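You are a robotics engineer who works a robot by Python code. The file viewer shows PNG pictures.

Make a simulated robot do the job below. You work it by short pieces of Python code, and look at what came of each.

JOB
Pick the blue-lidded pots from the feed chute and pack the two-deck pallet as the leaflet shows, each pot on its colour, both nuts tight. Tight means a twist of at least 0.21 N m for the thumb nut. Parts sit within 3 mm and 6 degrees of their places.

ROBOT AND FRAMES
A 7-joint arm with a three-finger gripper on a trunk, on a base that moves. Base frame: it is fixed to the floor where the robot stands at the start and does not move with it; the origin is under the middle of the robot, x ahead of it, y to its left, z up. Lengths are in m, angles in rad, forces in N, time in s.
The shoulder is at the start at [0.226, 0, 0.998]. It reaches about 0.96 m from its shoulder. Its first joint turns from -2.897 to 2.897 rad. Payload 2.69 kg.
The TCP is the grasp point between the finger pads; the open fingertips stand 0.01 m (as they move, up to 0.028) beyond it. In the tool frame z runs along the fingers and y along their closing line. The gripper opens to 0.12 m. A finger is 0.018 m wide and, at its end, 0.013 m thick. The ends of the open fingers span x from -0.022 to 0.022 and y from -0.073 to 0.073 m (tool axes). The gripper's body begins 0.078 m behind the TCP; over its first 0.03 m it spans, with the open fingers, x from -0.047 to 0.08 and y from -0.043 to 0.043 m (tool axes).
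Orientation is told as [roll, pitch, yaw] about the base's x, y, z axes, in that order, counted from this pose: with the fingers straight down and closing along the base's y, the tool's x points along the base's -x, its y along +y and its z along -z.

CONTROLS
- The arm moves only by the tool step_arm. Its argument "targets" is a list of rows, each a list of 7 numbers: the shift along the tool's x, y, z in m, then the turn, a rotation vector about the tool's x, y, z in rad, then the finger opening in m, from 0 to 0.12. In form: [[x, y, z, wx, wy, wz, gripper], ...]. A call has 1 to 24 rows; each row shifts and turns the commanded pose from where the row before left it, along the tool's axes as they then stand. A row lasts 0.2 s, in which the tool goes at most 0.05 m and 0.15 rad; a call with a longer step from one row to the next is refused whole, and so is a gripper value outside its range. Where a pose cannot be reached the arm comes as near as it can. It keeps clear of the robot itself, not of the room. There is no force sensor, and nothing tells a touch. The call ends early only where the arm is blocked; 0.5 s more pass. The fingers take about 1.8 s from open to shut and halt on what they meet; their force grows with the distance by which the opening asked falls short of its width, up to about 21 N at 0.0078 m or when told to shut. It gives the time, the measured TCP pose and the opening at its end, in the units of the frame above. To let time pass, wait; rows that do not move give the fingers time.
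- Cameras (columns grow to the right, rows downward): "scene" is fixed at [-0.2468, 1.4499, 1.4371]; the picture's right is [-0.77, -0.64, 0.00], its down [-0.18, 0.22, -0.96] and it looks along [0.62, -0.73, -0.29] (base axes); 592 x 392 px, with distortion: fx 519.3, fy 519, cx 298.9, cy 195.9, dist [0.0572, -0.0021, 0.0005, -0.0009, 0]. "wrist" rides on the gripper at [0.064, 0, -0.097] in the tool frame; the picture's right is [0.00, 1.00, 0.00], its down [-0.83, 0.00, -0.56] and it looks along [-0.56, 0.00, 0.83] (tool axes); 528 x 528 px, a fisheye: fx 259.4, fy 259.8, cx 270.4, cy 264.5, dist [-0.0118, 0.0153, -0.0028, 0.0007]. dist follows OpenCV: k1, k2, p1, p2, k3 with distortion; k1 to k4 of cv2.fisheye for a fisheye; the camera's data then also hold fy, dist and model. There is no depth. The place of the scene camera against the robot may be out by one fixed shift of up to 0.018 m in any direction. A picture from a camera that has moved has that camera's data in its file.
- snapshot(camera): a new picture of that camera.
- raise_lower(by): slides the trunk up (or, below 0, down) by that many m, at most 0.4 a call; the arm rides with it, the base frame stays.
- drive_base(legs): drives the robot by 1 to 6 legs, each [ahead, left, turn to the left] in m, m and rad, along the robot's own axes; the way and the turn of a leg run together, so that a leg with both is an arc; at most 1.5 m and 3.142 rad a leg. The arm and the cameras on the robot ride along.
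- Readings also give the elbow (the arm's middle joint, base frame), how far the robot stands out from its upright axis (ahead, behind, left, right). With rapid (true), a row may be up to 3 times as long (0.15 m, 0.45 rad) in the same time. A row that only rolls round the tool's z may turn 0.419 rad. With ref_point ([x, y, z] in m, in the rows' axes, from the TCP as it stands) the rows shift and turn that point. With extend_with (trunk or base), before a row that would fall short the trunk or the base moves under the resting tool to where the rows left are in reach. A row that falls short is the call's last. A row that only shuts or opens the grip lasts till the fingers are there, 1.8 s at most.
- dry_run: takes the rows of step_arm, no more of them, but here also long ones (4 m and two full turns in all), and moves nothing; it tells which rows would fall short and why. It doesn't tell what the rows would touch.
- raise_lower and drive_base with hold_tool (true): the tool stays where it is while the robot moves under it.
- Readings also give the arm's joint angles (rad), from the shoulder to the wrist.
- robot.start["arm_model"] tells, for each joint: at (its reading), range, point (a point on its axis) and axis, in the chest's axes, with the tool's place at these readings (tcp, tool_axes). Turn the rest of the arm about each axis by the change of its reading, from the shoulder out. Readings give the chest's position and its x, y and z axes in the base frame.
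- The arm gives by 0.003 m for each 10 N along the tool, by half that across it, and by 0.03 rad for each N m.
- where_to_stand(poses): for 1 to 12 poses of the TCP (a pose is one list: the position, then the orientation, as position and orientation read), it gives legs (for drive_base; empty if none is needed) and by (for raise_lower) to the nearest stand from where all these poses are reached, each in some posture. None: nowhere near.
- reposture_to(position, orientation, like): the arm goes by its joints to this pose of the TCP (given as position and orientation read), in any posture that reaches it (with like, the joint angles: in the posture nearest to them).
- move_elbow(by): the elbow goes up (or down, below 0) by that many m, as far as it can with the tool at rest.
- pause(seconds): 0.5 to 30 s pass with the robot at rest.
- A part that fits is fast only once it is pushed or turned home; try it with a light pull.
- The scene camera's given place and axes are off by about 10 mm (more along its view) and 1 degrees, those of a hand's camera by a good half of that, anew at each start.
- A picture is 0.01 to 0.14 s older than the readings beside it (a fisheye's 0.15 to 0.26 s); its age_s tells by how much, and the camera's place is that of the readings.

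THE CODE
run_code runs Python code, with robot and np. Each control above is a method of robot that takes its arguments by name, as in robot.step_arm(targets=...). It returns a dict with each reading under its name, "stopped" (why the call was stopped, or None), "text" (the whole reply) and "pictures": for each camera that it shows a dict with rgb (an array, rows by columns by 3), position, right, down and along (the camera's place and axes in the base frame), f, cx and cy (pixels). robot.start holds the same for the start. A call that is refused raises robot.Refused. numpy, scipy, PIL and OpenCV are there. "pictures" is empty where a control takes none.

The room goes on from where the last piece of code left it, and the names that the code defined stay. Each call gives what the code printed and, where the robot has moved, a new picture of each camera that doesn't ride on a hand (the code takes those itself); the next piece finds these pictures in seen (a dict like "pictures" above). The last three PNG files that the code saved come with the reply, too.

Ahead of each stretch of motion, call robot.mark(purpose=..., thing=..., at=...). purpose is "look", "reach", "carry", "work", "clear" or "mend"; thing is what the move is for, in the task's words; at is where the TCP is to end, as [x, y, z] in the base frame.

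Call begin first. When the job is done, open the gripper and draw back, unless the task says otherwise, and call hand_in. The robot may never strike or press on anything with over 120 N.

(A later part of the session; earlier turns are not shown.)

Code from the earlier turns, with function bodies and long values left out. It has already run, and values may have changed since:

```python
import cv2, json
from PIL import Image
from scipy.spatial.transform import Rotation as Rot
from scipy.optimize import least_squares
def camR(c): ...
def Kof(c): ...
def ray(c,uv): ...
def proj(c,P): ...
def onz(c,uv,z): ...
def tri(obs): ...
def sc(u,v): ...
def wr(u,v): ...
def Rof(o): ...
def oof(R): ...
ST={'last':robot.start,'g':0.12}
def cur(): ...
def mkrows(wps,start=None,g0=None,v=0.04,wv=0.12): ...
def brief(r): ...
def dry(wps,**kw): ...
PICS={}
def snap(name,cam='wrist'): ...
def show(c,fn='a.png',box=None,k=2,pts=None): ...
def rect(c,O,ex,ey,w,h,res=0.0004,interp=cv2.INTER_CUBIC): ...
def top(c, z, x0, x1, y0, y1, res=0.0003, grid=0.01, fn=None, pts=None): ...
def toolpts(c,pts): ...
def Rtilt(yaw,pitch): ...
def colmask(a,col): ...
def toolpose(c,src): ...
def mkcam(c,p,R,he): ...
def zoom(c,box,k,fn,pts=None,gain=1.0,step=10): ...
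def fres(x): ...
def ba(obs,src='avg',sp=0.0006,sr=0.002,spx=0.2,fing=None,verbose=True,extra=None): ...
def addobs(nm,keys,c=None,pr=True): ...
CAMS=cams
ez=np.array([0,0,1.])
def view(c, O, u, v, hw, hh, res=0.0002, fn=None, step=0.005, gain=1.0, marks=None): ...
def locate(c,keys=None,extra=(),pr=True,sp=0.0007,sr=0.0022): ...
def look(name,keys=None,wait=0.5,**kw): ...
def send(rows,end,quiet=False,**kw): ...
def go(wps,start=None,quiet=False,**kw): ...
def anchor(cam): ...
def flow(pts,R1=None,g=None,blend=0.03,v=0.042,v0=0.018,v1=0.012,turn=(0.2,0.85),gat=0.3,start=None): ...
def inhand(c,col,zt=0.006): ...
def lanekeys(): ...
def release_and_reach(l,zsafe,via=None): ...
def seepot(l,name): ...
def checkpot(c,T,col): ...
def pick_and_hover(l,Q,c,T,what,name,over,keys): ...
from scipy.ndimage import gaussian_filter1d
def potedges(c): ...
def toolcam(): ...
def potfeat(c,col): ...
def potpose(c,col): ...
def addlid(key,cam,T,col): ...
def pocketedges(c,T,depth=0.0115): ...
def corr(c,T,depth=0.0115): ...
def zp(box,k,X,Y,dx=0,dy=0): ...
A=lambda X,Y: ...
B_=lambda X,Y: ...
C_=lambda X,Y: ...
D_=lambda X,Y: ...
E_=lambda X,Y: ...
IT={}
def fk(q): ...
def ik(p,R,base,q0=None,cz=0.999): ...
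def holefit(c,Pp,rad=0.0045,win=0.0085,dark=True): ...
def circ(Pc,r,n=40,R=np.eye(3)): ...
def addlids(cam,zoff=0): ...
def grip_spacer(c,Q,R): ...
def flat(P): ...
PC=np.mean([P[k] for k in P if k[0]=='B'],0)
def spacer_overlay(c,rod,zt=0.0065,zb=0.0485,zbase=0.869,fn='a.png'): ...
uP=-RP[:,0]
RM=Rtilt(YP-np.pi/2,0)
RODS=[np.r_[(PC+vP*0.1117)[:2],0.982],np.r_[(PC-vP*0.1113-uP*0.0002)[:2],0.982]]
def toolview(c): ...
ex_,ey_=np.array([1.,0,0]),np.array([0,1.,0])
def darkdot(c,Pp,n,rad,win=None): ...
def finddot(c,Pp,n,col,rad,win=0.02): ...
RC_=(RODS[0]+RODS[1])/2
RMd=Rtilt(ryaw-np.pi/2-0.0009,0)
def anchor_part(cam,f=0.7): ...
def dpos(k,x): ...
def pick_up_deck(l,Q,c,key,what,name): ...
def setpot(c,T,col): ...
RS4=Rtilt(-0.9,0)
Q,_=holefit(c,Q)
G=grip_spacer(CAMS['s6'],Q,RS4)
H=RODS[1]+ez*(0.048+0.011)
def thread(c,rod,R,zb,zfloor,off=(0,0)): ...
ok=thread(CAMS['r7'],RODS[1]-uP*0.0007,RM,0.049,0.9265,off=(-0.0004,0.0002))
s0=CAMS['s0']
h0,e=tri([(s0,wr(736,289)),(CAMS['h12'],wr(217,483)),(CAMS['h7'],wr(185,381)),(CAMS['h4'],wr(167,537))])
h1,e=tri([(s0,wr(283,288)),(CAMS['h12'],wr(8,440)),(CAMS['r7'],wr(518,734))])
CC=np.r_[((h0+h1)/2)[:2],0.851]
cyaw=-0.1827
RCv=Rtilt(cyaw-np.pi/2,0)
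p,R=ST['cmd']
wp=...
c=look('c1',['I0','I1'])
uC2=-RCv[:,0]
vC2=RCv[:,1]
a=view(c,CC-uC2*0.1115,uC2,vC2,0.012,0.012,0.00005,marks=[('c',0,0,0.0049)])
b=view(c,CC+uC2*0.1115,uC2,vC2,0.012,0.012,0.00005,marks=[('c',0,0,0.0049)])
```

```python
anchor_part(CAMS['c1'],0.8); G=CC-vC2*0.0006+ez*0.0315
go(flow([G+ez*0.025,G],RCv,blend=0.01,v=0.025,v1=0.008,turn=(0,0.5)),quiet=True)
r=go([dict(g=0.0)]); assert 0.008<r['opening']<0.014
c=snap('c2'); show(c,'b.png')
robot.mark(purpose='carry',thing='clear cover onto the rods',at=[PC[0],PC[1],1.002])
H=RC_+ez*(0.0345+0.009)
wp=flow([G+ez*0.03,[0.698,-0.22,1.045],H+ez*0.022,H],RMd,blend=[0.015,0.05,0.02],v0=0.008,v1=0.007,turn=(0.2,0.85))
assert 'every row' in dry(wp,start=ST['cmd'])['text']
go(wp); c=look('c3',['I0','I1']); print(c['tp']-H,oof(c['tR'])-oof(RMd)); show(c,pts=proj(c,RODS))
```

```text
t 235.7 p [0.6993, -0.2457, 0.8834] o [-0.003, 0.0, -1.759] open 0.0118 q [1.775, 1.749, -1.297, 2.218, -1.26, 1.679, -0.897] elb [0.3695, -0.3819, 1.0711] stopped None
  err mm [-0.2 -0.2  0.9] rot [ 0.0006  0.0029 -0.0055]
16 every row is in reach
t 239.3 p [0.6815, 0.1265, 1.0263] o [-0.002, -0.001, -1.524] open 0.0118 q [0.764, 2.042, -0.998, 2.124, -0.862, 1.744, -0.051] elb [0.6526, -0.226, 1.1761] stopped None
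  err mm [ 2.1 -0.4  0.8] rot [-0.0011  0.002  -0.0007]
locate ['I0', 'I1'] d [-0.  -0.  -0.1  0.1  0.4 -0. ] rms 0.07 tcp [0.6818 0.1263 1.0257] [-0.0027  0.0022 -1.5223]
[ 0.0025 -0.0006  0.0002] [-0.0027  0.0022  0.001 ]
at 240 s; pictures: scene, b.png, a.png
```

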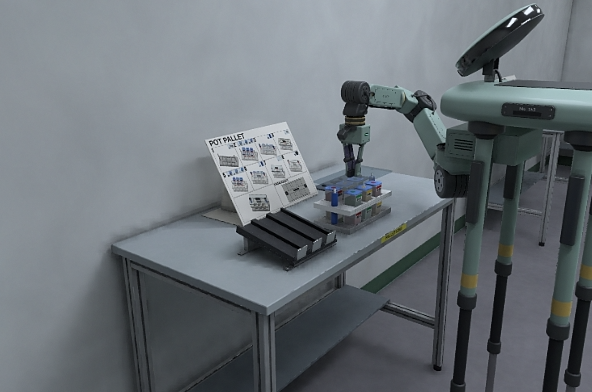

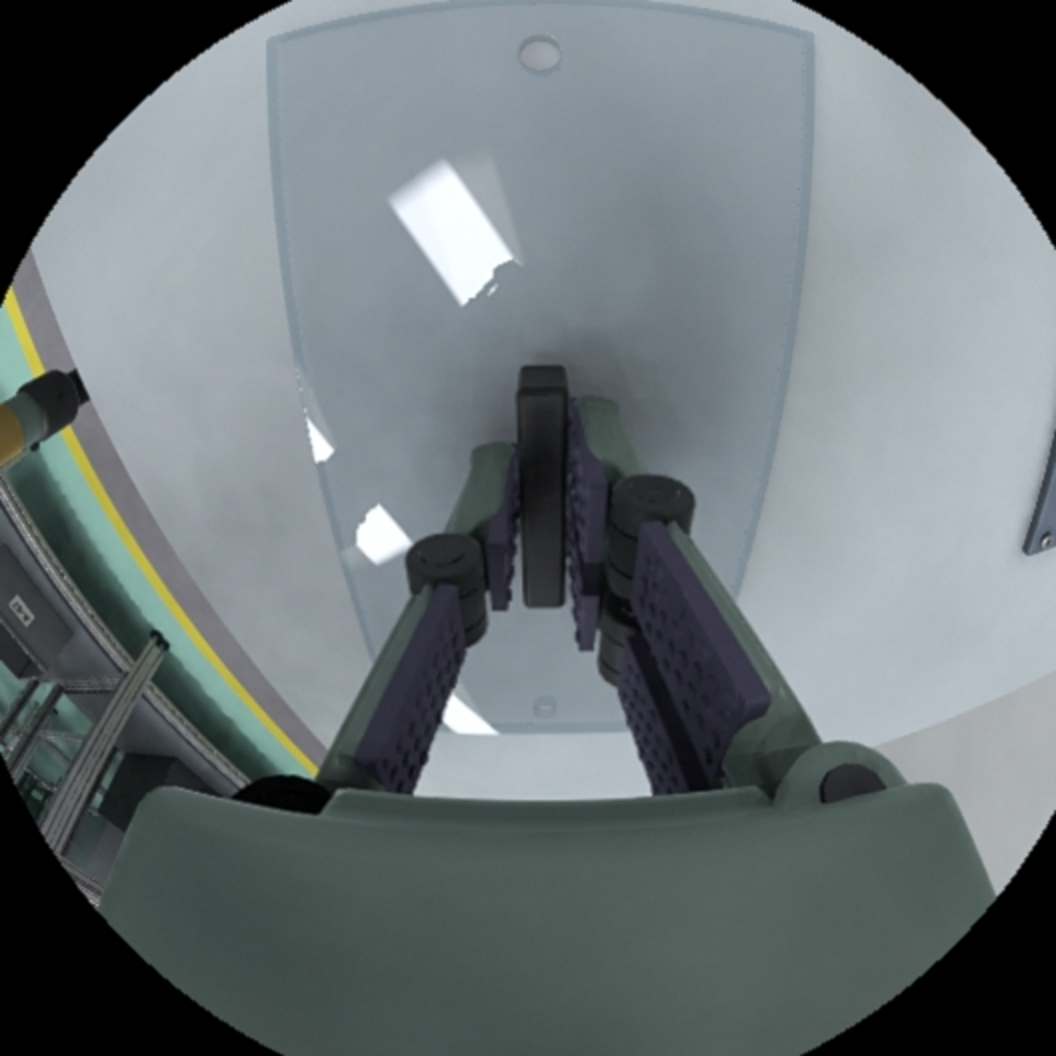

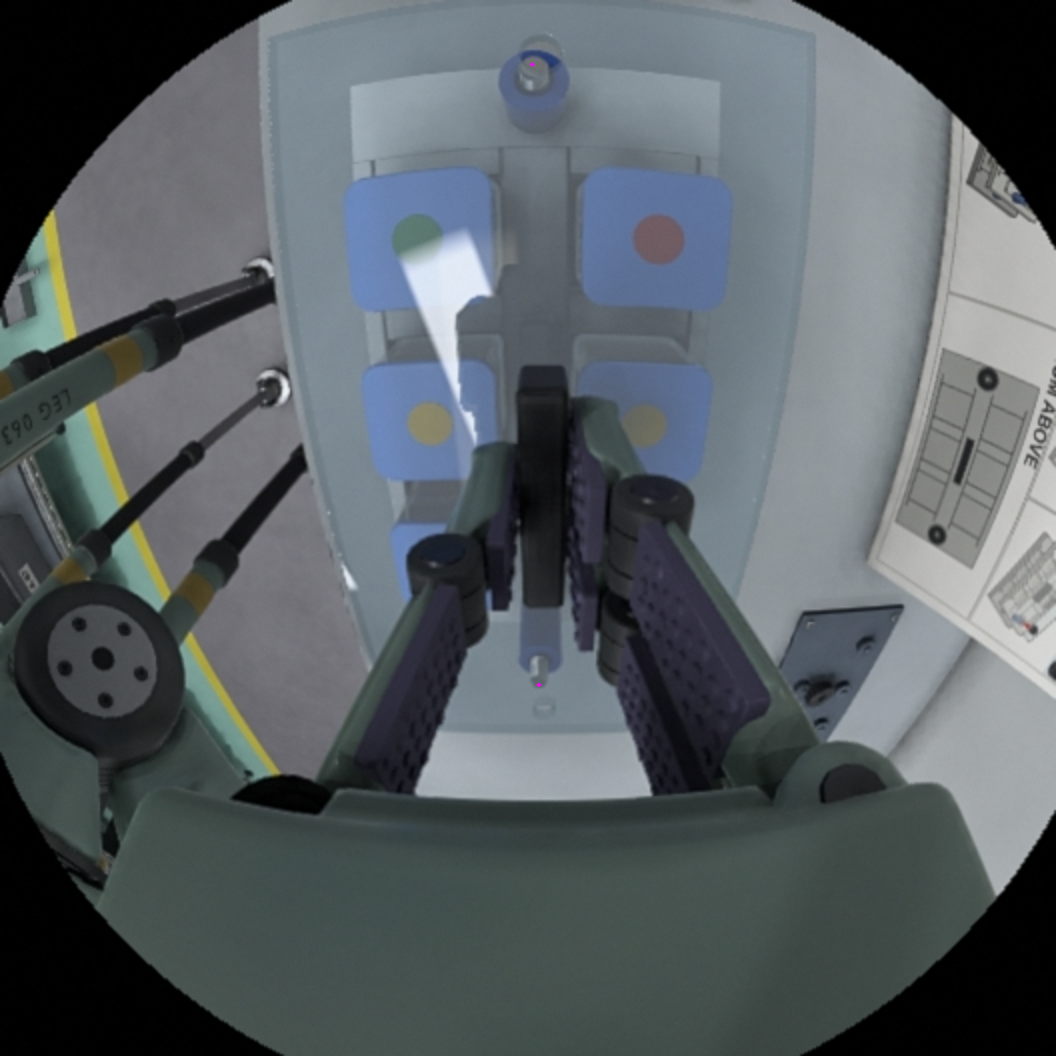

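```python
tv=toolview(PICS['c2']); zd=0.0315; c=CAMS['c3']
a=view(tv,np.array([0.1112,0,zd]),-ex_,ey_,0.01,0.01,0.00005,marks=[('c',0,0,0.005)]); b=view(tv,np.array([-0.1118,0,zd]),-ex_,ey_,0.01,0.01,0.00005,marks=[('c',0,0,0.005)])
d=view(c,RODS[0],-c['tR'][:,0],c['tR'][:,1],0.01,0.01,0.00005,marks=[('c',0,0,0.003)]); e=view(c,RODS[1],-c['tR'][:,0],c['tR'][:,1],0.01,0.01,0.00005,marks=[('c',0,0,0.003)])
im=np.vstack([np.hstack([a,b]),np.hstack([d,e])]).astype(float); im=np.clip((im-128)*2+128,0,255).astype(np.uint8)
Image.fromarray(im).save('a.png'); print([(r_-c['tp'])@c['tR'] for r_ in RODS])
```

```text
[array([ 0.1122, -0.0023,  0.0439]), array([-0.1108, -0.0023,  0.0434])]
at 240 s; pictures: a.png
```

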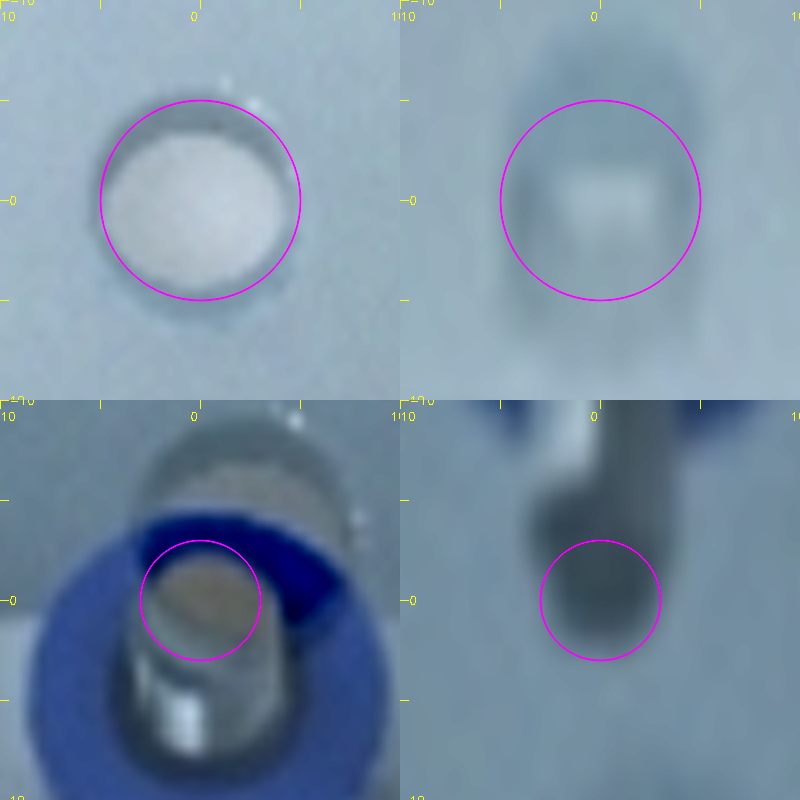

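```python
c=CAMS['c3']; anchor_part(c,0.8)
tp=c['tp']+c['tR']@np.array([0,-0.0021,0.005]); Rt=Rtilt(oof(c['tR'])[2]-0.003,0)
go([dict(p=tp,R=Rt,n=2)])
c=look('c4',['I0','I1']); print(c['tp']-tp,oof(c['tR'])-oof(Rt)); print([(r_-c['tp'])@c['tR'] for r_ in RODS])
Image.fromarray(np.hstack([zoom(c,(245,5,300,70),10,None),zoom(c,(245,315,300,380),10,None)])).save('a.png')
```

```text
t 240.7 p [0.6801, 0.1252, 1.0209] o [-0.002, 0.001, -1.524] open 0.0118 q [0.728, 1.986, -0.984, 2.136, -0.894, 1.782, -0.005] elb [0.669, -0.2232, 1.1573] stopped None
  err mm [ 0.4 -1.   0.2] rot [0.0009 0.002  0.0013]
locate ['I0', 'I1'] d [ 0.1  0.2 -0.2  0.5  0.4  0.5] rms 0.13 tcp [0.6798 0.1264 1.0207] [-0.0021  0.0019 -1.5211]
[0.0001 0.0003 0.    ] [-0.0021  0.0019  0.0042]
[array([ 0.1119, -0.0002,  0.0389]), array([-0.1111, -0.0005,  0.0385])]
at 241 s; pictures: scene, a.png
```

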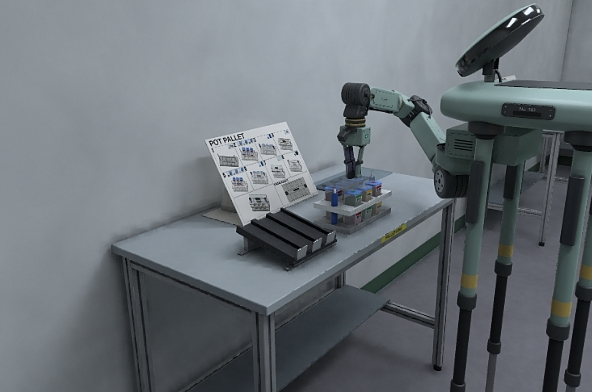

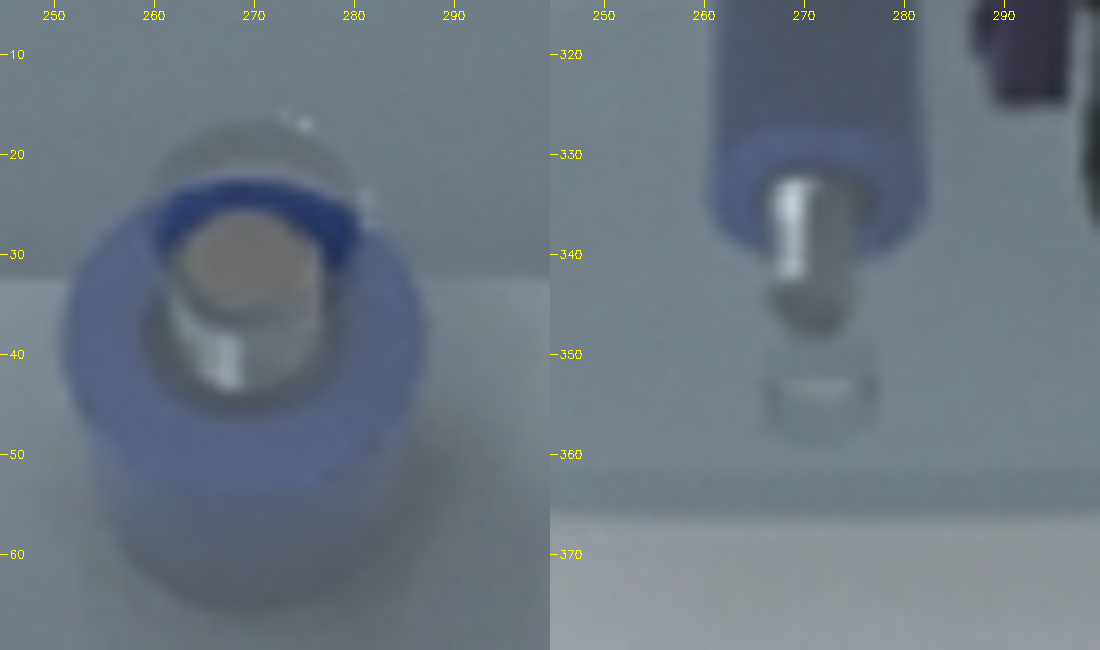

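```python
p,R=ST['cmd']; p=p+R[:,1]*-0.0005
r=go([dict(p=p-ez*0.004),dict(p=p-ez*0.008),dict(p=p-ez*0.013),dict(p=[p[0],p[1],1.0022],n=2)])
c=look('c5',['I0','I1']); show(c)
```

```text
t 242.4 p [0.6799, 0.1262, 1.0034] o [-0.002, 0.001, -1.524] open 0.0118 q [0.731, 1.967, -1.016, 2.173, -0.92, 1.754, 0.002] elb [0.6675, -0.2244, 1.1484] stopped None
  err mm [0.7 0.  1.2] rot [0.0009 0.002  0.0013]
locate ['I0', 'I1'] d [-0.2  0.2 -0.6  0.5  1.7  0.6] rms 0.13 tcp [0.6802 0.1265 1.0031] [-0.0032  0.002  -1.5218]
at 243 s; pictures: scene, a.png
```

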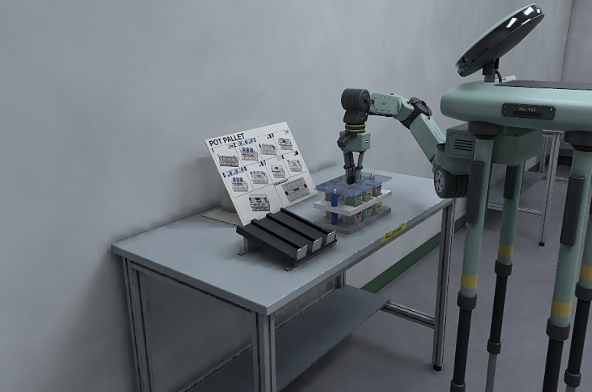

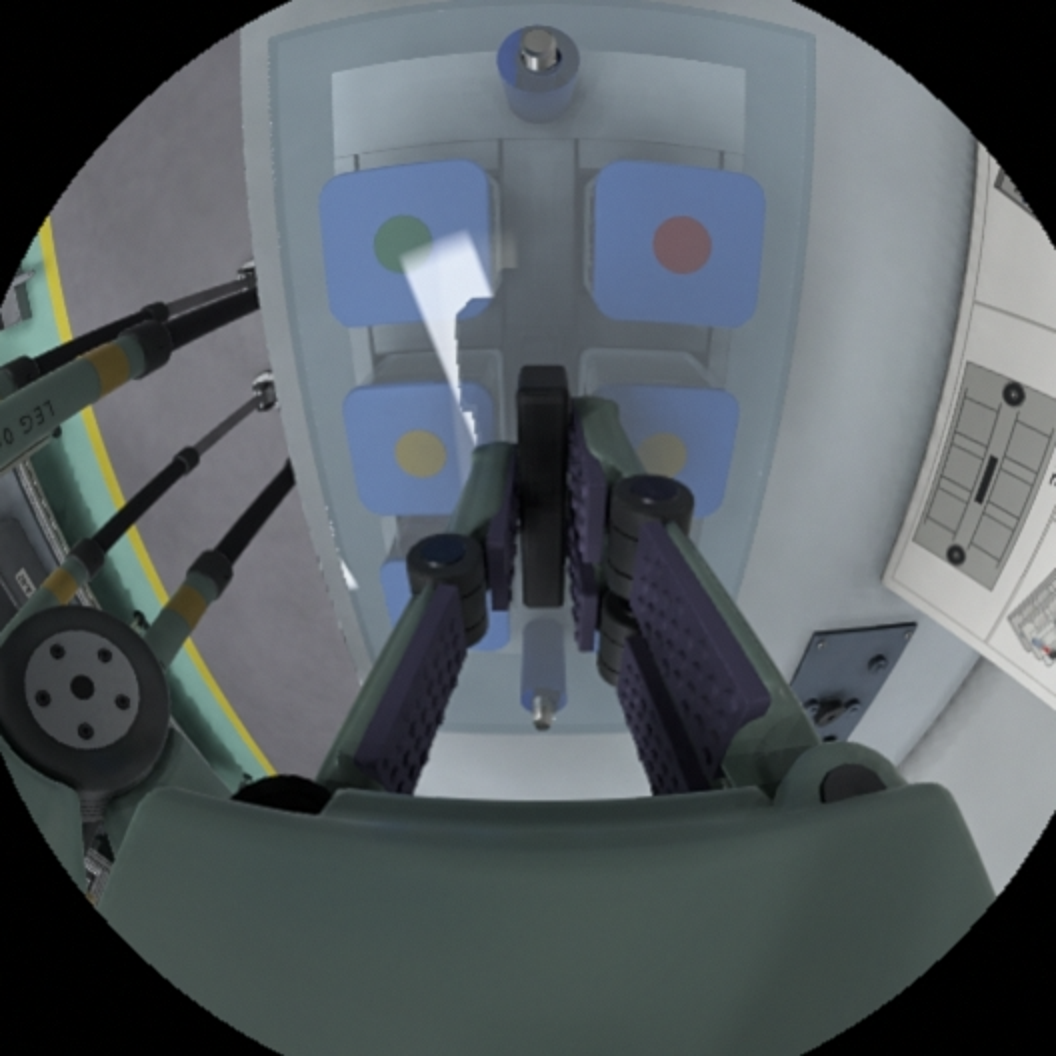

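```python
def ringfit(c,Pp,rad=0.0037,win=0.008):
    res=0.0001; a=rect(c,Pp-[win,win,0],[0,1,0],[1,0,0],2*win,2*win,res).astype(float).mean(2)
    n=int(rad/res*1.7); yy,xx=np.mgrid[-n:n+1,-n:n+1]; rr=np.hypot(xx,yy)*res
    k=np.where(rr<rad,-1.,0); k/=-k.sum(); k2=((rr>rad*1.15)&(rr<rad*1.65)).astype(float); k=k+k2/k2.sum()
    s=cv2.filter2D(a,-1,k); m=int(win/res*0.55); s[:m]=s[-m:]=-1e9; s[:,:m]=s[:,-m:]=-1e9
    i,j=np.unravel_index(np.argmax(s),s.shape); Q=Pp+[i*res-win,j*res-win,0]; return Q,proj(c,Q)[0]
for k,ns in (('N1',['s2','s3','s4','s5','s6','r3','r7']),('N2',['s0','s1','s2','s3','s5','s6','c1'])):
    for it in range(2):
        o=[(CAMS[n],ringfit(CAMS[n],IT[k])[1]) for n in ns]; IT[k],e=tri(o)
    print(k,IT[k],np.array(e).ravel())
print('peg tips',tri([(CAMS['s5'],wr(621,180)),(CAMS['s6'],wr(650,42)),(CAMS['s3'],wr(361,374)),(CAMS['s2'],wr(415,419))]),tri([(CAMS['s5'],wr(678,312)),(CAMS['s6'],wr(746,155)),(CAMS['s4'],wr(697,370))]))
print('plate',tri([(CAMS['s5'],wr(253,405)),(CAMS['s6'],wr(329,368)),(CAMS['s4'],wr(359,430)),(CAMS['c1'],wr(972,494))]))
ims=[view(CAMS[n],IT[k],ex_,ey_,0.035,0.035,0.00014,gain=1.8,marks=[('c',0,0,0.015),('c',0,0,0.004)]) for n,k in (('s5','N1'),('s6','N1'),('s6','N2'))]
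Image.fromarray(np.hstack(ims)).save('a.png')
ims=[]
for n,k in (('s1','N2'),('s2','N2'),('c1','N2'),('h6','N2'),('r4','N1'),('h6','N1')):
    u,v=proj(CAMS[n],IT[k])[0].astype(int); u=min(u,528-26); ims.append(zoom(CAMS[n],(u-25,v-25,u+25,v+25),8,None,gain=1.9,pts=proj(CAMS[n],np.vstack([circ(IT[k],0.015,12),circ(IT[k]-ez*0.012,0.015,12)]))))
Image.fromarray(np.vstack([np.hstack(ims[:3]),np.hstack(ims[3:])])).save('b.png')
```

```text
N1 [ 0.9527 -0.1561  0.8699] [-0.2 -0.3  0.2 -0.8 -0.6 -0.5  0.3  0.3  0.7  0.6  0.2 -0.1  0.1  0.3]
N2 [ 0.941  -0.2773  0.8678] [ 0.4  0.1 -0.1 -0.6 -0.3 -0.3 -0.1 -0.6 -0.3  0.9  1.2  0.4  0.1  0.2]
peg tips (array([ 0.9326, -0.1512,  0.8629]), [array([ 0.2, -0.1]), array([0.5, 0.6]), array([-1. ,  0.1]), array([ 0.7, -0.4])]) (array([ 0.983 , -0.1591,  0.8633]), [array([0.6, 0.2]), array([ 0.5, -0.1]), array([-0.7, -0.2])])
plate (array([ 0.9129, -0.3209,  0.8533]), [array([0.1, 0.3]), array([ 1.1, -0.4]), array([-0.2, -0.8]), array([0.2, 1. ])])
at 243 s; pictures: a.png, b.png
```

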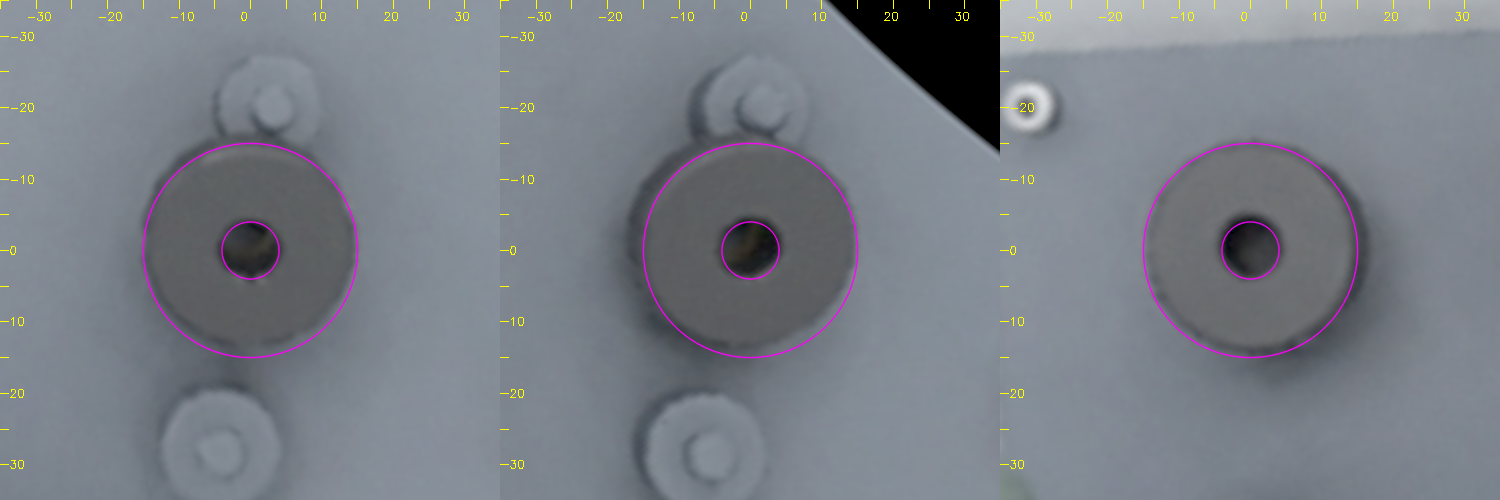

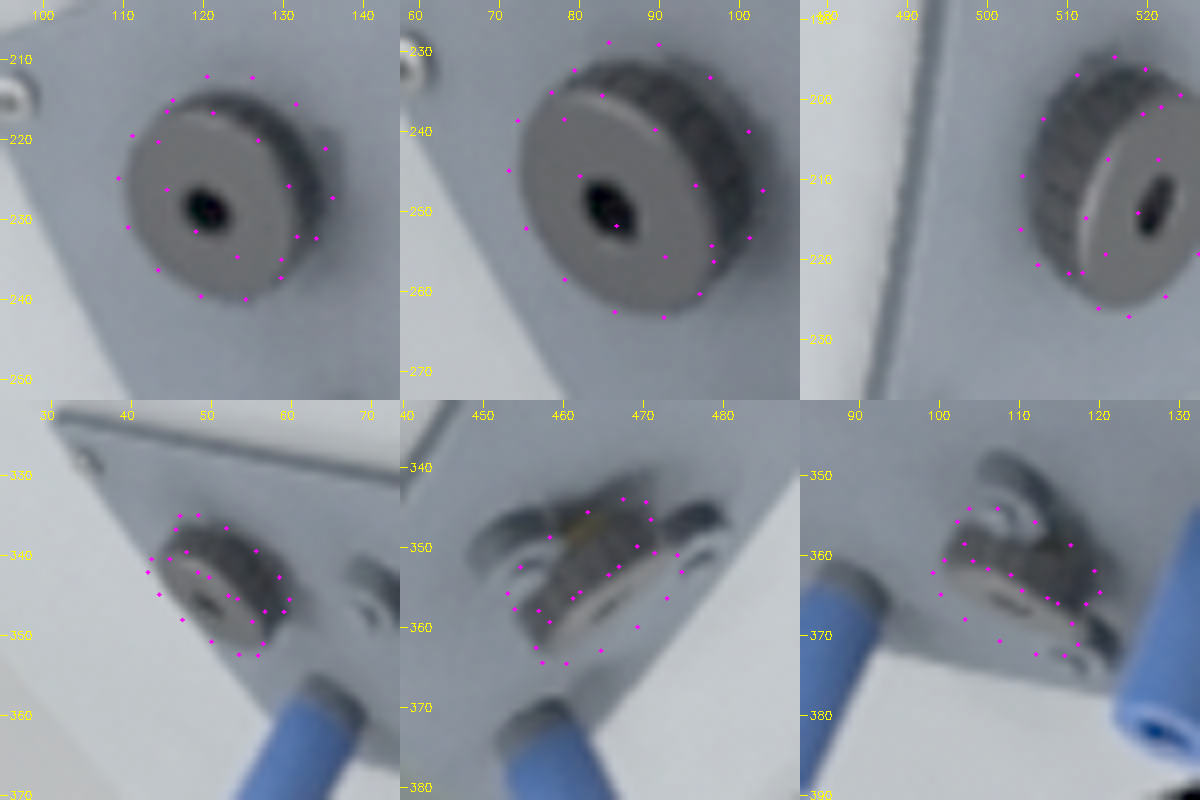

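```python
def crops(k,ns,fn,half=26,kk=7,model=None,gain=1.9):
    ims=[]
    for n in ns:
        u,v=proj(CAMS[n],IT[k]-ez*0.004)[0].astype(int); u=min(max(u,half),528-half); v=max(v,half)
        a=zoom(CAMS[n],(u-half,v-half,u+half,v+half),kk,None,gain=gain,pts=None if model is None else proj(CAMS[n],model)); cv2.putText(a,n,(300,350),0,0.6,(255,255,255),1); ims.append(a)
    while len(ims)%4: ims.append(np.zeros_like(ims[0]))
    Image.fromarray(np.vstack([np.hstack(ims[i:i+4]) for i in range(0,len(ims),4)])).save(fn)
NV1=['s3','s4','s5','s6','s2','r3','r4','r8','h2','h7','h8','c5']
crops('N1',NV1,'a.png')
NV2=['s0','s1','s2','s3','s5','s6','c1','h6','h7','h12','h2','h4']
crops('N2',NV2,'b.png')
```

```text
at 243 s; pictures: a.png, b.png
```

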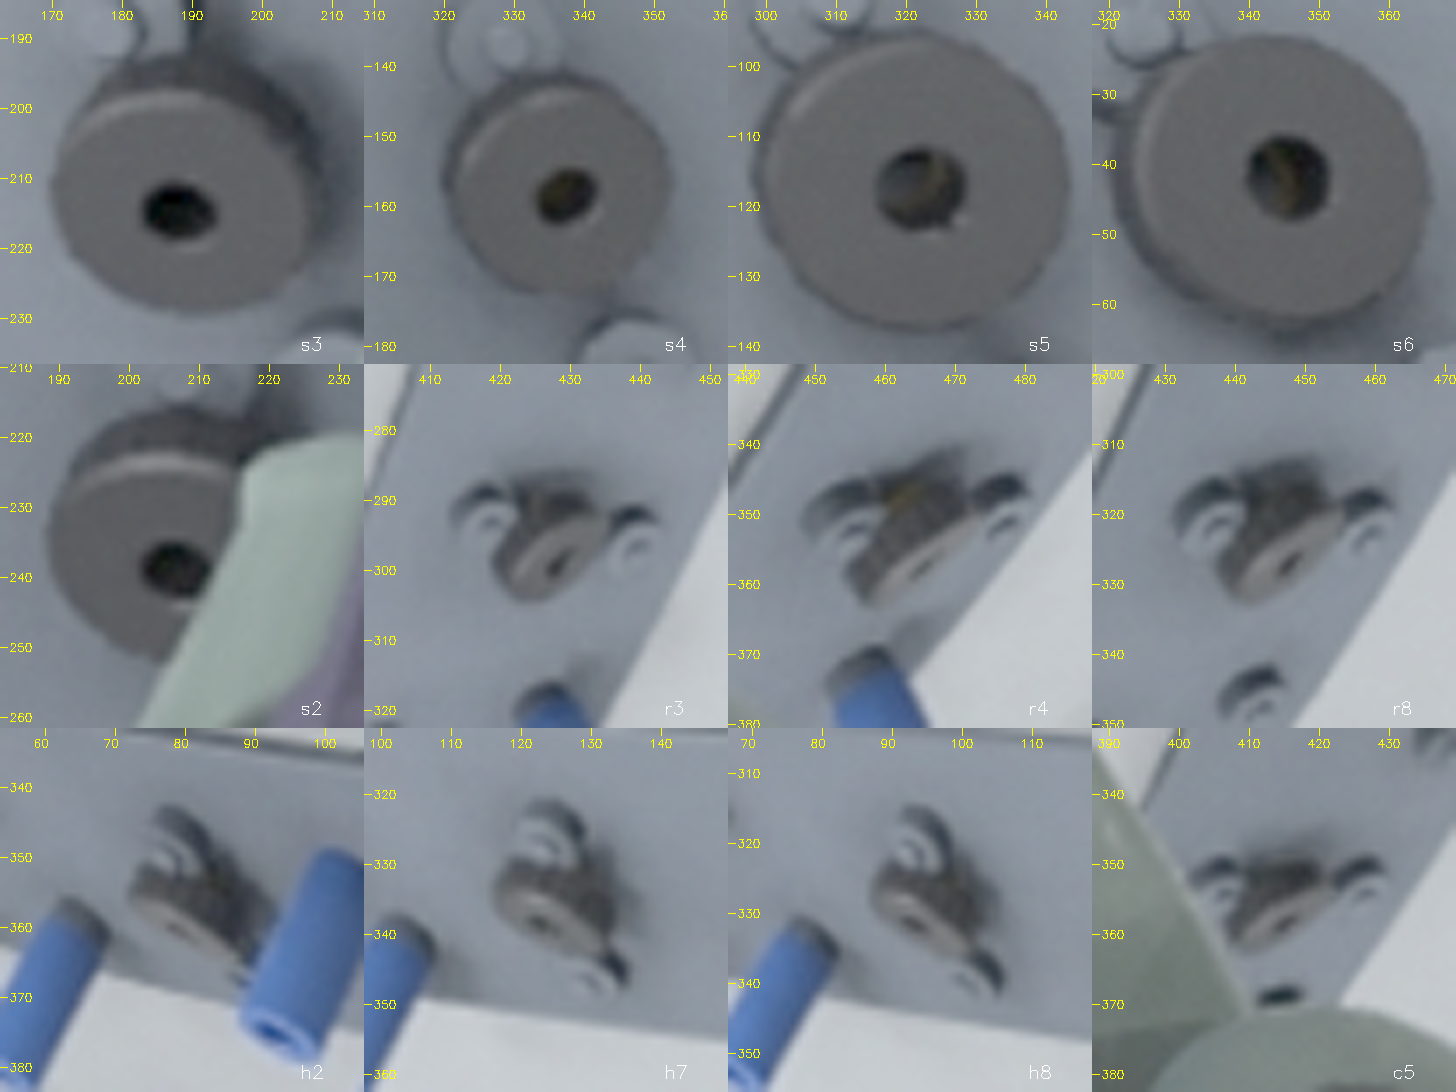

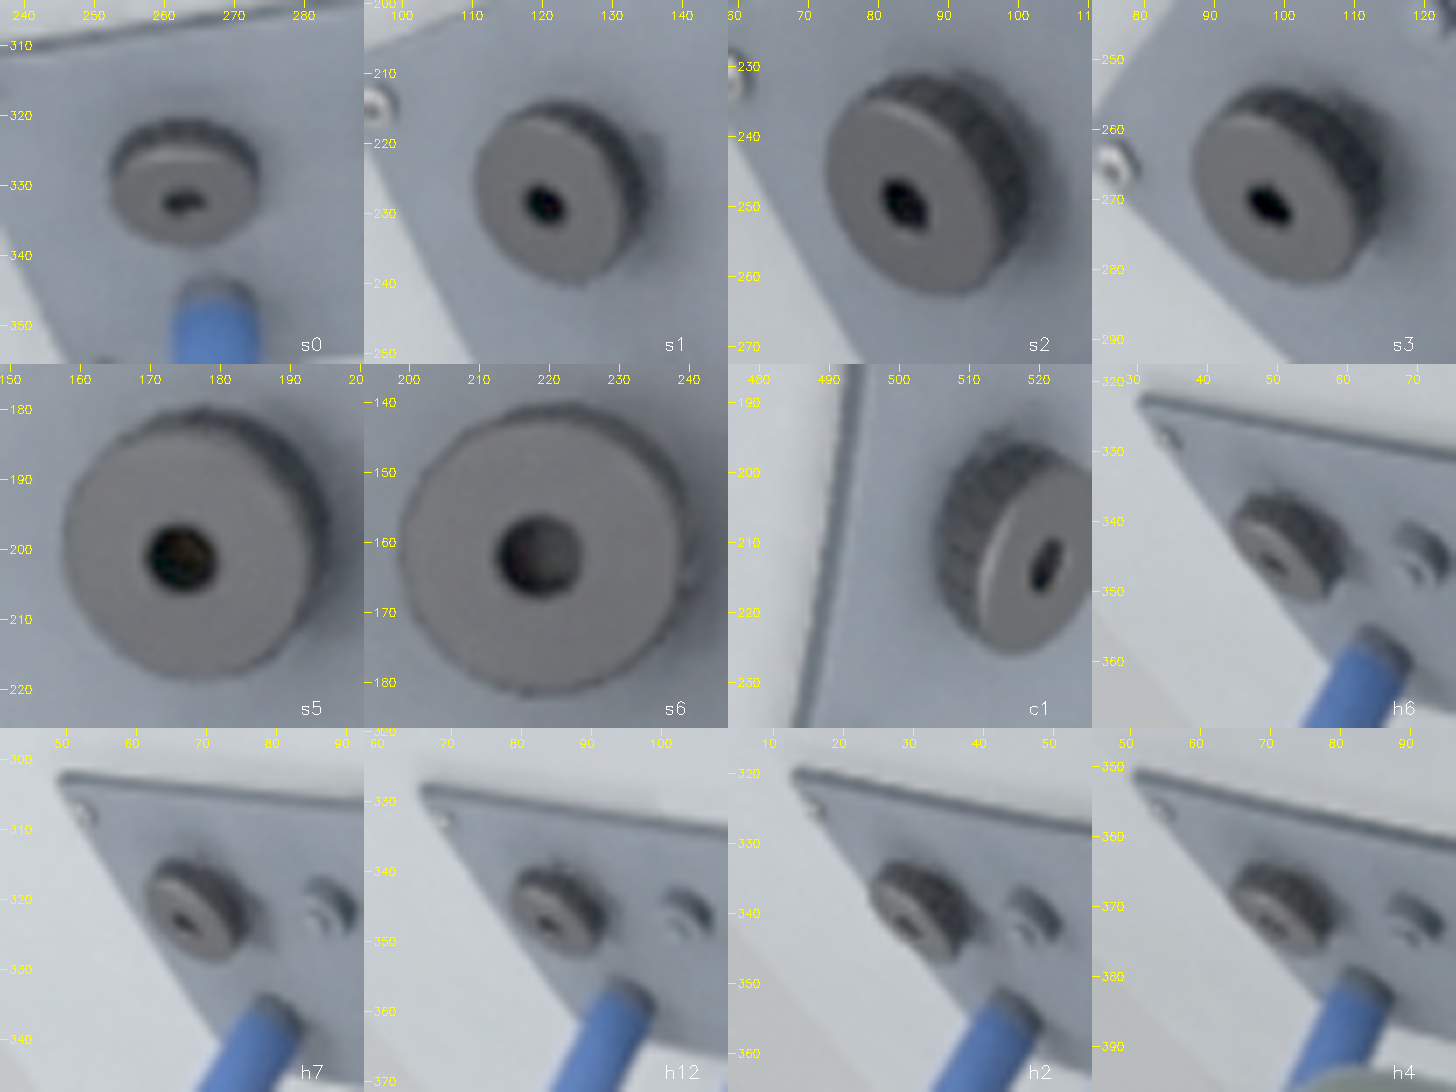

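```python
from scipy.ndimage import map_coordinates
def nutR(a,b): return Rot.from_rotvec([a,b,0]).as_matrix()
def nutfit(C0,ab,ns,r0=0.0142,cams=None,skip=None,iters=5):
    x=np.r_[C0,ab,r0,np.zeros(2*len(ns))]; th=np.linspace(0,2*np.pi,48,endpoint=False); U=np.c_[np.cos(th),np.sin(th),0*th]
    def pp(x,i,dr=0): return proj(CAMS[ns[i]],x[:3]+(x[5]+dr)*U@nutR(*x[3:5]).T)+x[6+2*i:8+2*i]
    for it in range(iters):
        E=[]
        for i,n in enumerate(ns):
            c=CAMS[n]; im=c['rgb'].astype(float); lum=im.mean(2); chroma=im[...,2]-im[...,0]
            a=pp(x,i); t=np.roll(a,-1,0)-np.roll(a,1,0); nr=np.c_[t[:,1],-t[:,0]]; nr/=np.linalg.norm(nr,axis=1)[:,None]; nr*=np.sign(((a-a.mean(0))*nr).sum(1))[:,None]
            side=((U@nutR(*x[3:5]).T)*((c['position']-x[:3])/np.linalg.norm(c['position']-x[:3]))).sum(1)
            w=2.5 if it<2 else 1.5; s=np.arange(-w-1,w+1.01,0.25)
            for j in range(48):
                if abs(side[j])<0.1: continue
                q=a[j]+s[:,None]*nr[j]
                if q.max()>526: continue
                pr=map_coordinates(lum,[q[:,1],q[:,0]],order=1)*(-1 if side[j]>0 else 1)
                g=np.gradient(gaussian_filter1d(pr,2)); k=4+np.argmax(g[4:-4])
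                if g[k]>0.6 and 4<k<len(s)-5 and abs(pr).max()<125: E.append((i,j,q[k],nr[j]))
        def f(x):
            A=[pp(x,i) for i in range(len(ns))]
            return np.r_[[((A[i][j]-q)@nr)/0.35 for i,j,q,nr in E],x[6:]/0.6]
        s_=least_squares(f,x,x_scale=np.r_[[1e-3]*3,.05,.05,1e-3,np.ones(2*len(ns))],loss='soft_l1'); x=s_.x
    sd=np.sqrt(np.diag(np.linalg.inv(s_.jac.T@s_.jac)))
    print('C',x[:3],'rot',x[3:5],'r',x[5],'n',nutR(*x[3:5])[:,2],'sd',sd[:6],len(E),'rms',np.sqrt(np.mean(s_.fun[:len(E)]**2))*0.35)
    return x
x1=nutfit(IT['N1'],[0,0.25],['s3','s4','s5','s6','r3','r4','r8','h7','h8'])
x2=nutfit(IT['N2'],[0,0.0],['s0','s1','s2','s3','s5','s6','c1','h6','h7'])
for k,x,ns,fn in (('N1',x1,NV1,'a.png'),('N2',x2,NV2,'b.png')):
    Rn=nutR(*x[3:5]); crops(k,ns[:8],fn,model=np.vstack([circ(x[:3],x[5],20,Rn),circ(x[:3]-Rn[:,2]*0.010,x[5],20,Rn)]))
```

```text
C [ 0.9525 -0.156   0.8695] rot [0.0864 0.1498] r 0.014638471652958404 n [ 0.149  -0.0859  0.9851] sd [0.0003 0.0003 0.0006 0.0052 0.0062 0.0001] 332 rms 0.40232224212940804
C [ 0.9409 -0.2774  0.8671] rot [-0.0139 -0.0461] r 0.014454134832202797 n [-0.046   0.0139  0.9988] sd [0.0003 0.0004 0.0005 0.0066 0.0056 0.0001] 325 rms 0.31935555277621597
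at 243 s; pictures: a.png, b.png
```

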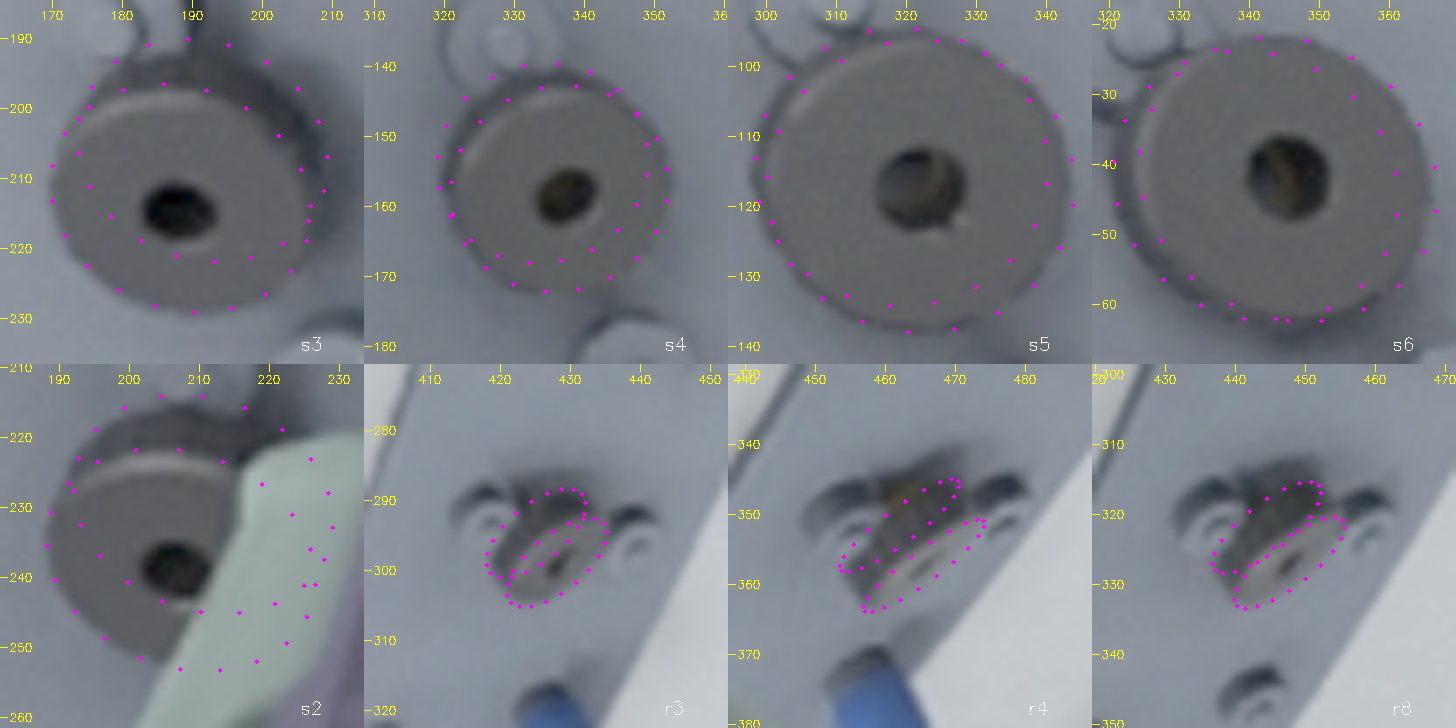

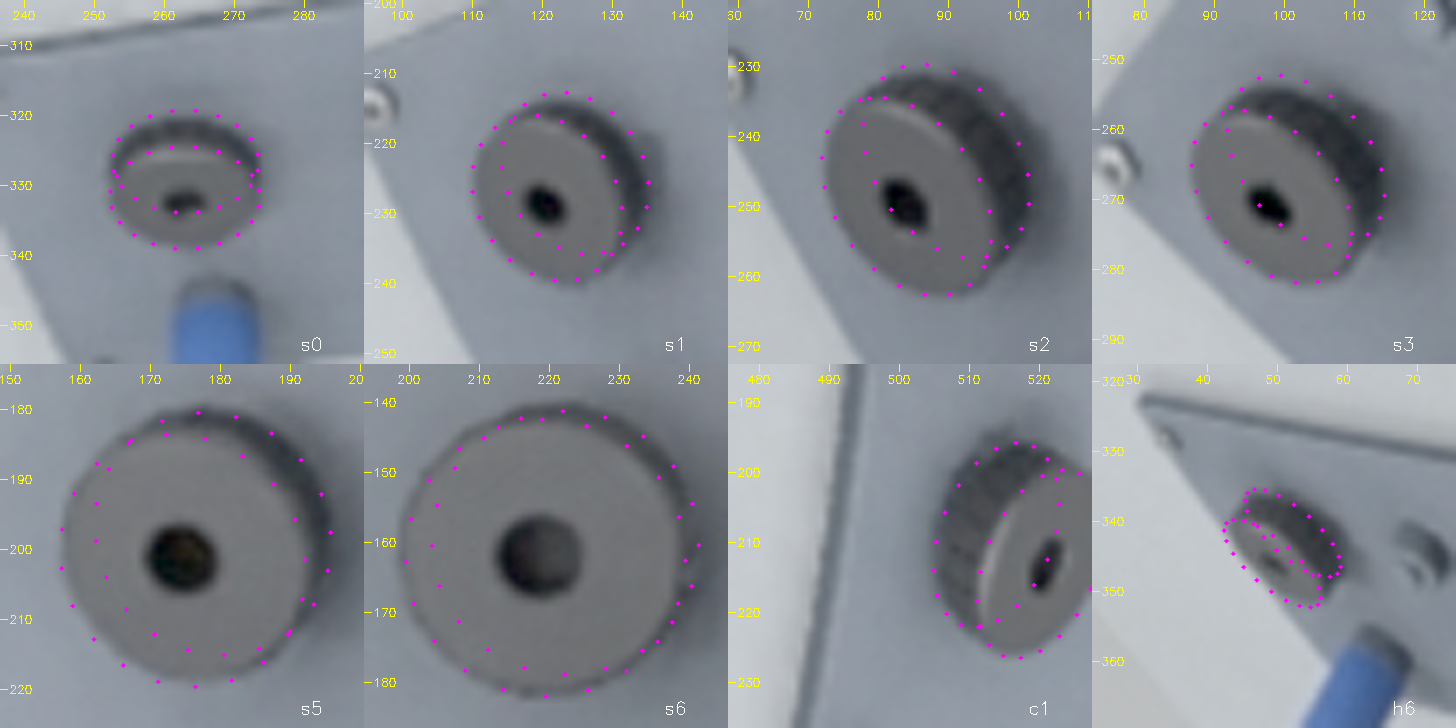

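```python
pg,e=tri([(CAMS['s5'],wr(436,319)),(CAMS['s6'],wr(508,214)),(CAMS['s4'],wr(520,372)),(CAMS['s2'],wr(243,467))]); print(pg,e)
IT['N2']=np.array([0.9409,-0.2774,0.8671]); IT['N1']=np.array([0.9525,-0.156,0.8693])
OB={'peg':(pg,0.009),'S4boss':(IT['S4'],0.009),'S3boss':(IT['S3'],0.009)}
for yaw in (-0.9,-1.1,-1.3,-1.5):
    R=Rtilt(yaw,0); out=[]
    for k,(o,rr) in OB.items():
        d=(o-IT['N2'])@R; w=0.0195
        d1=np.hypot(max(abs(d[0])-0.022,0),max(w-d[1],d[1]-w-0.013,0)); d2=np.hypot(max(abs(d[0])-0.009,0),max(w+d[1],-d[1]-w-0.013,0)); out.append((k,round((min(d1,d2)-rr)*1e3,1)))
    print(yaw,out,ik(IT['N2']+ez*0.017,R,[0.18,-0.031,0],cz=0.997)[0])
```

```text
[ 0.9369 -0.2312  0.8632] [array([ 0.1, -0. ]), array([ 1.3, -0. ]), array([-0.9, -0.4]), array([-0.2,  0.2])]
-0.9 [('peg', np.float64(7.7)), ('S4boss', np.float64(2.1)), ('S3boss', np.float64(30.3))] [ 1.1346  1.85   -1.5867  1.3715 -1.2941  1.6104 -2.0013]
-1.1 [('peg', np.float64(12.1)), ('S4boss', np.float64(1.2)), ('S3boss', np.float64(26.6))] [ 1.1346  1.85   -1.5867  1.3715 -1.2941  1.6104 -1.8013]
-1.3 [('peg', np.float64(17.0)), ('S4boss', np.float64(4.9)), ('S3boss', np.float64(25.5))] [ 1.1345  1.85   -1.5867  1.3714 -1.2941  1.6104 -1.6013]
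-1.5 [('peg', np.float64(22.7)), ('S4boss', np.float64(7.0)), ('S3boss', np.float64(27.7))] [ 1.1345  1.85   -1.5867  1.3714 -1.2941  1.6104 -1.4013]
at 243 s; pictures: none, as the robot has not moved
```

```python
p,R=ST['cmd']; p=p+ez*0.001; RN2=Rtilt(-1.45,0); N=IT['N2']
robot.mark(purpose='clear',thing='clear cover',at=[p[0],p[1],1.05])
go([dict(p=p,g=0.026),dict(g=0.026)],quiet=True)
robot.mark(purpose='reach',thing='first thumb nut',at=list(N+ez*0.0184))
wp=flow([[p[0],p[1],1.055],[0.82,-0.09,1.03],N+ez*0.1,N+ez*0.048],RN2,g=0.038,blend=[0.025,0.06,0.03],v=0.045,gat=0.15)
assert 'every row' in dry(wp+[dict(p=N+ez*0.018)],start=ST['cmd'])['text']
go(wp); c=look('n1',[]); show(c)
x=nutfit(N,[0,0],['n1','s5','s6','s1','s3','c1']); Q,_=ringfit(c,N); print(Q,Q-N)
view(c,N,-c['tR'][:,0],c['tR'][:,1],0.025,0.025,0.00006,gain=1.8,marks=[('c',0,0,0.0148),('c',0,0,0.004)],fn='b.png')
```

```text
16 every row is in reach
t 247.2 p [0.9383, -0.2779, 0.9168] o [-0.007, -0.004, -1.454] open 0.0382 q [1.124, 1.78, -1.417, 1.342, -1.4, 1.773, -1.433] elb [0.5903, -0.3314, 1.0733] stopped None
  err mm [-2.6 -0.5  1.7] rot [-0.0048  0.0065 -0.004 ]
C [ 0.9404 -0.2768  0.8683] rot [-0.0075 -0.0442] r 0.014463343713838618 n [-0.0441  0.0075  0.999 ] sd [0.0003 0.0005 0.0009 0.0091 0.0084 0.0001] 221 rms 0.3956007721956401
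[ 0.9403 -0.2779  0.8671] [-0.0006 -0.0005  0.    ]
at 248 s; pictures: scene, a.png, b.png
```

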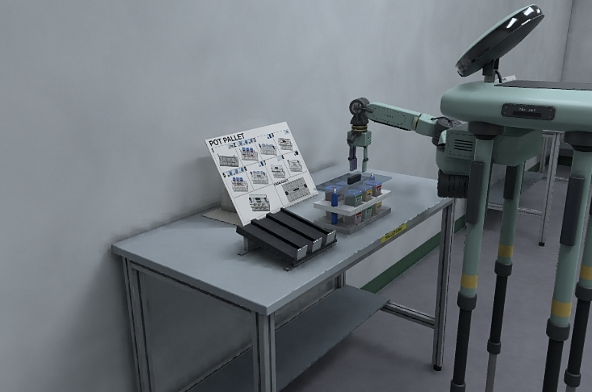

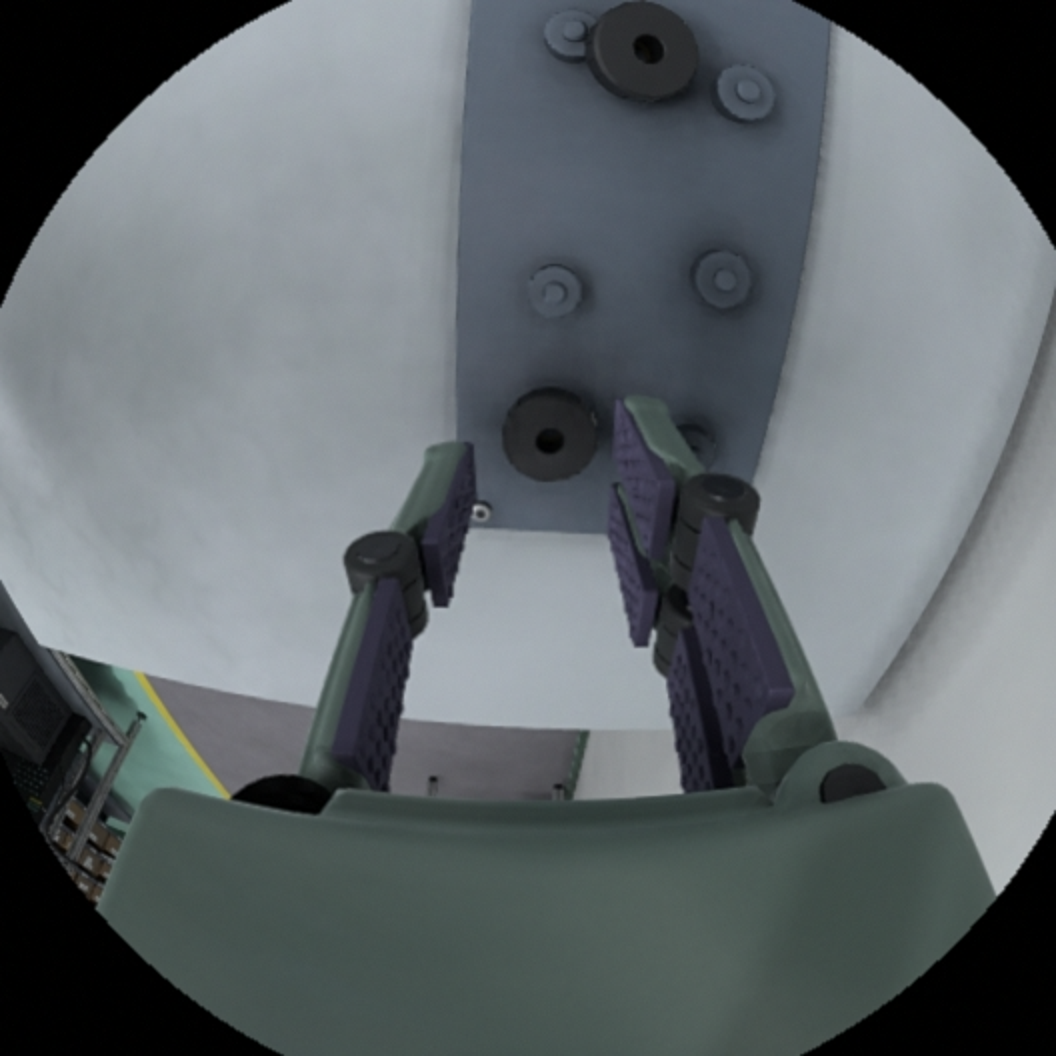

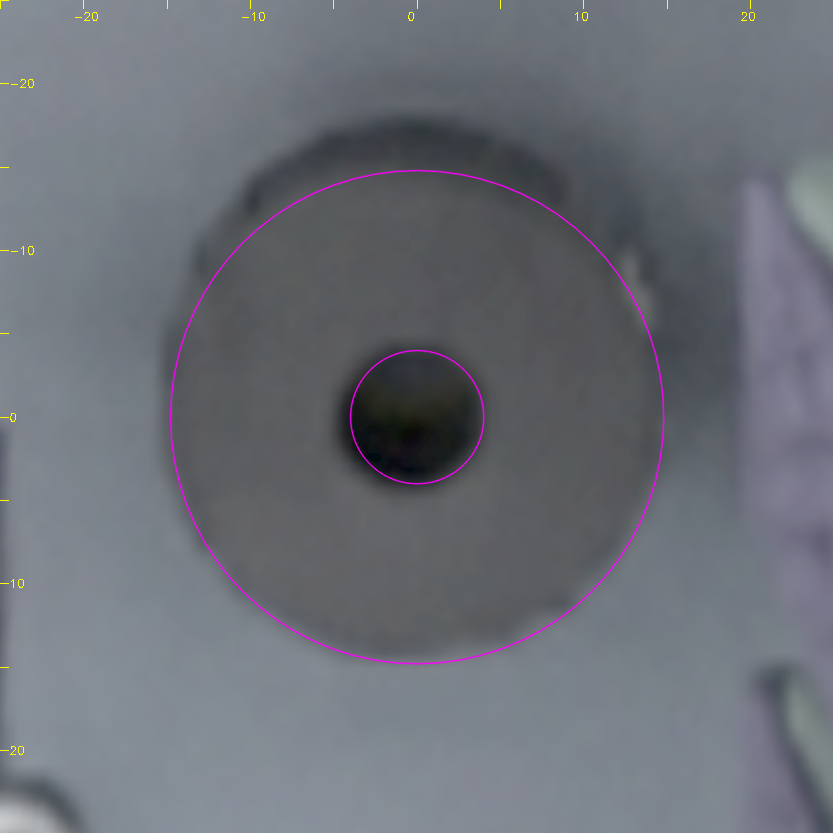

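```python
anchor_part(CAMS['n1'],0.8); G=np.array([0.9404,-0.2775,0.8857])
go([dict(p=G+ez*0.018,R=RN2),dict(p=G+ez*0.007),dict(p=G+ez*0.002),dict(p=G)])
r=go([dict(g=0.0)])
c=look('n2',[]); show(c)
def nut_inhand(c,zt=0.0186,fn='b.png'):
    tv=toolview(c); Q,_=ringfit(tv,np.array([0,0,zt]),0.004); print('nut in tool',Q)
    view(tv,np.array([0,0,zt]),-ex_,ey_,0.025,0.025,0.00006,gain=1.8,marks=[('c',-Q[0],Q[1],0.0148),('c',-Q[0],Q[1],0.004)],fn=fn); return Q
nut_inhand(c); print(c['tp'])
```

```text
t 248.7 p [0.939, -0.2775, 0.8854] o [0.002, 0.0, -1.449] open 0.0382 q [1.138, 1.738, -1.443, 1.377, -1.429, 1.724, -1.431] elb [0.5875, -0.3369, 1.0593] stopped None
  err mm [-1.4  0.  -0.3] rot [ 0.0002 -0.002   0.001 ]
t 249.7 p [0.939, -0.2775, 0.8853] o [0.002, 0.001, -1.447] open 0.0295 q [1.138, 1.738, -1.442, 1.377, -1.429, 1.724, -1.431] elb [0.5875, -0.3369, 1.0593] stopped None
  err mm [-1.4  0.  -0.4] rot [ 0.0012 -0.0019  0.003 ]
nut in tool [-0.0006  0.      0.0186]
[ 0.9393 -0.2773  0.8842]
at 250 s; pictures: scene, a.png, b.png
```

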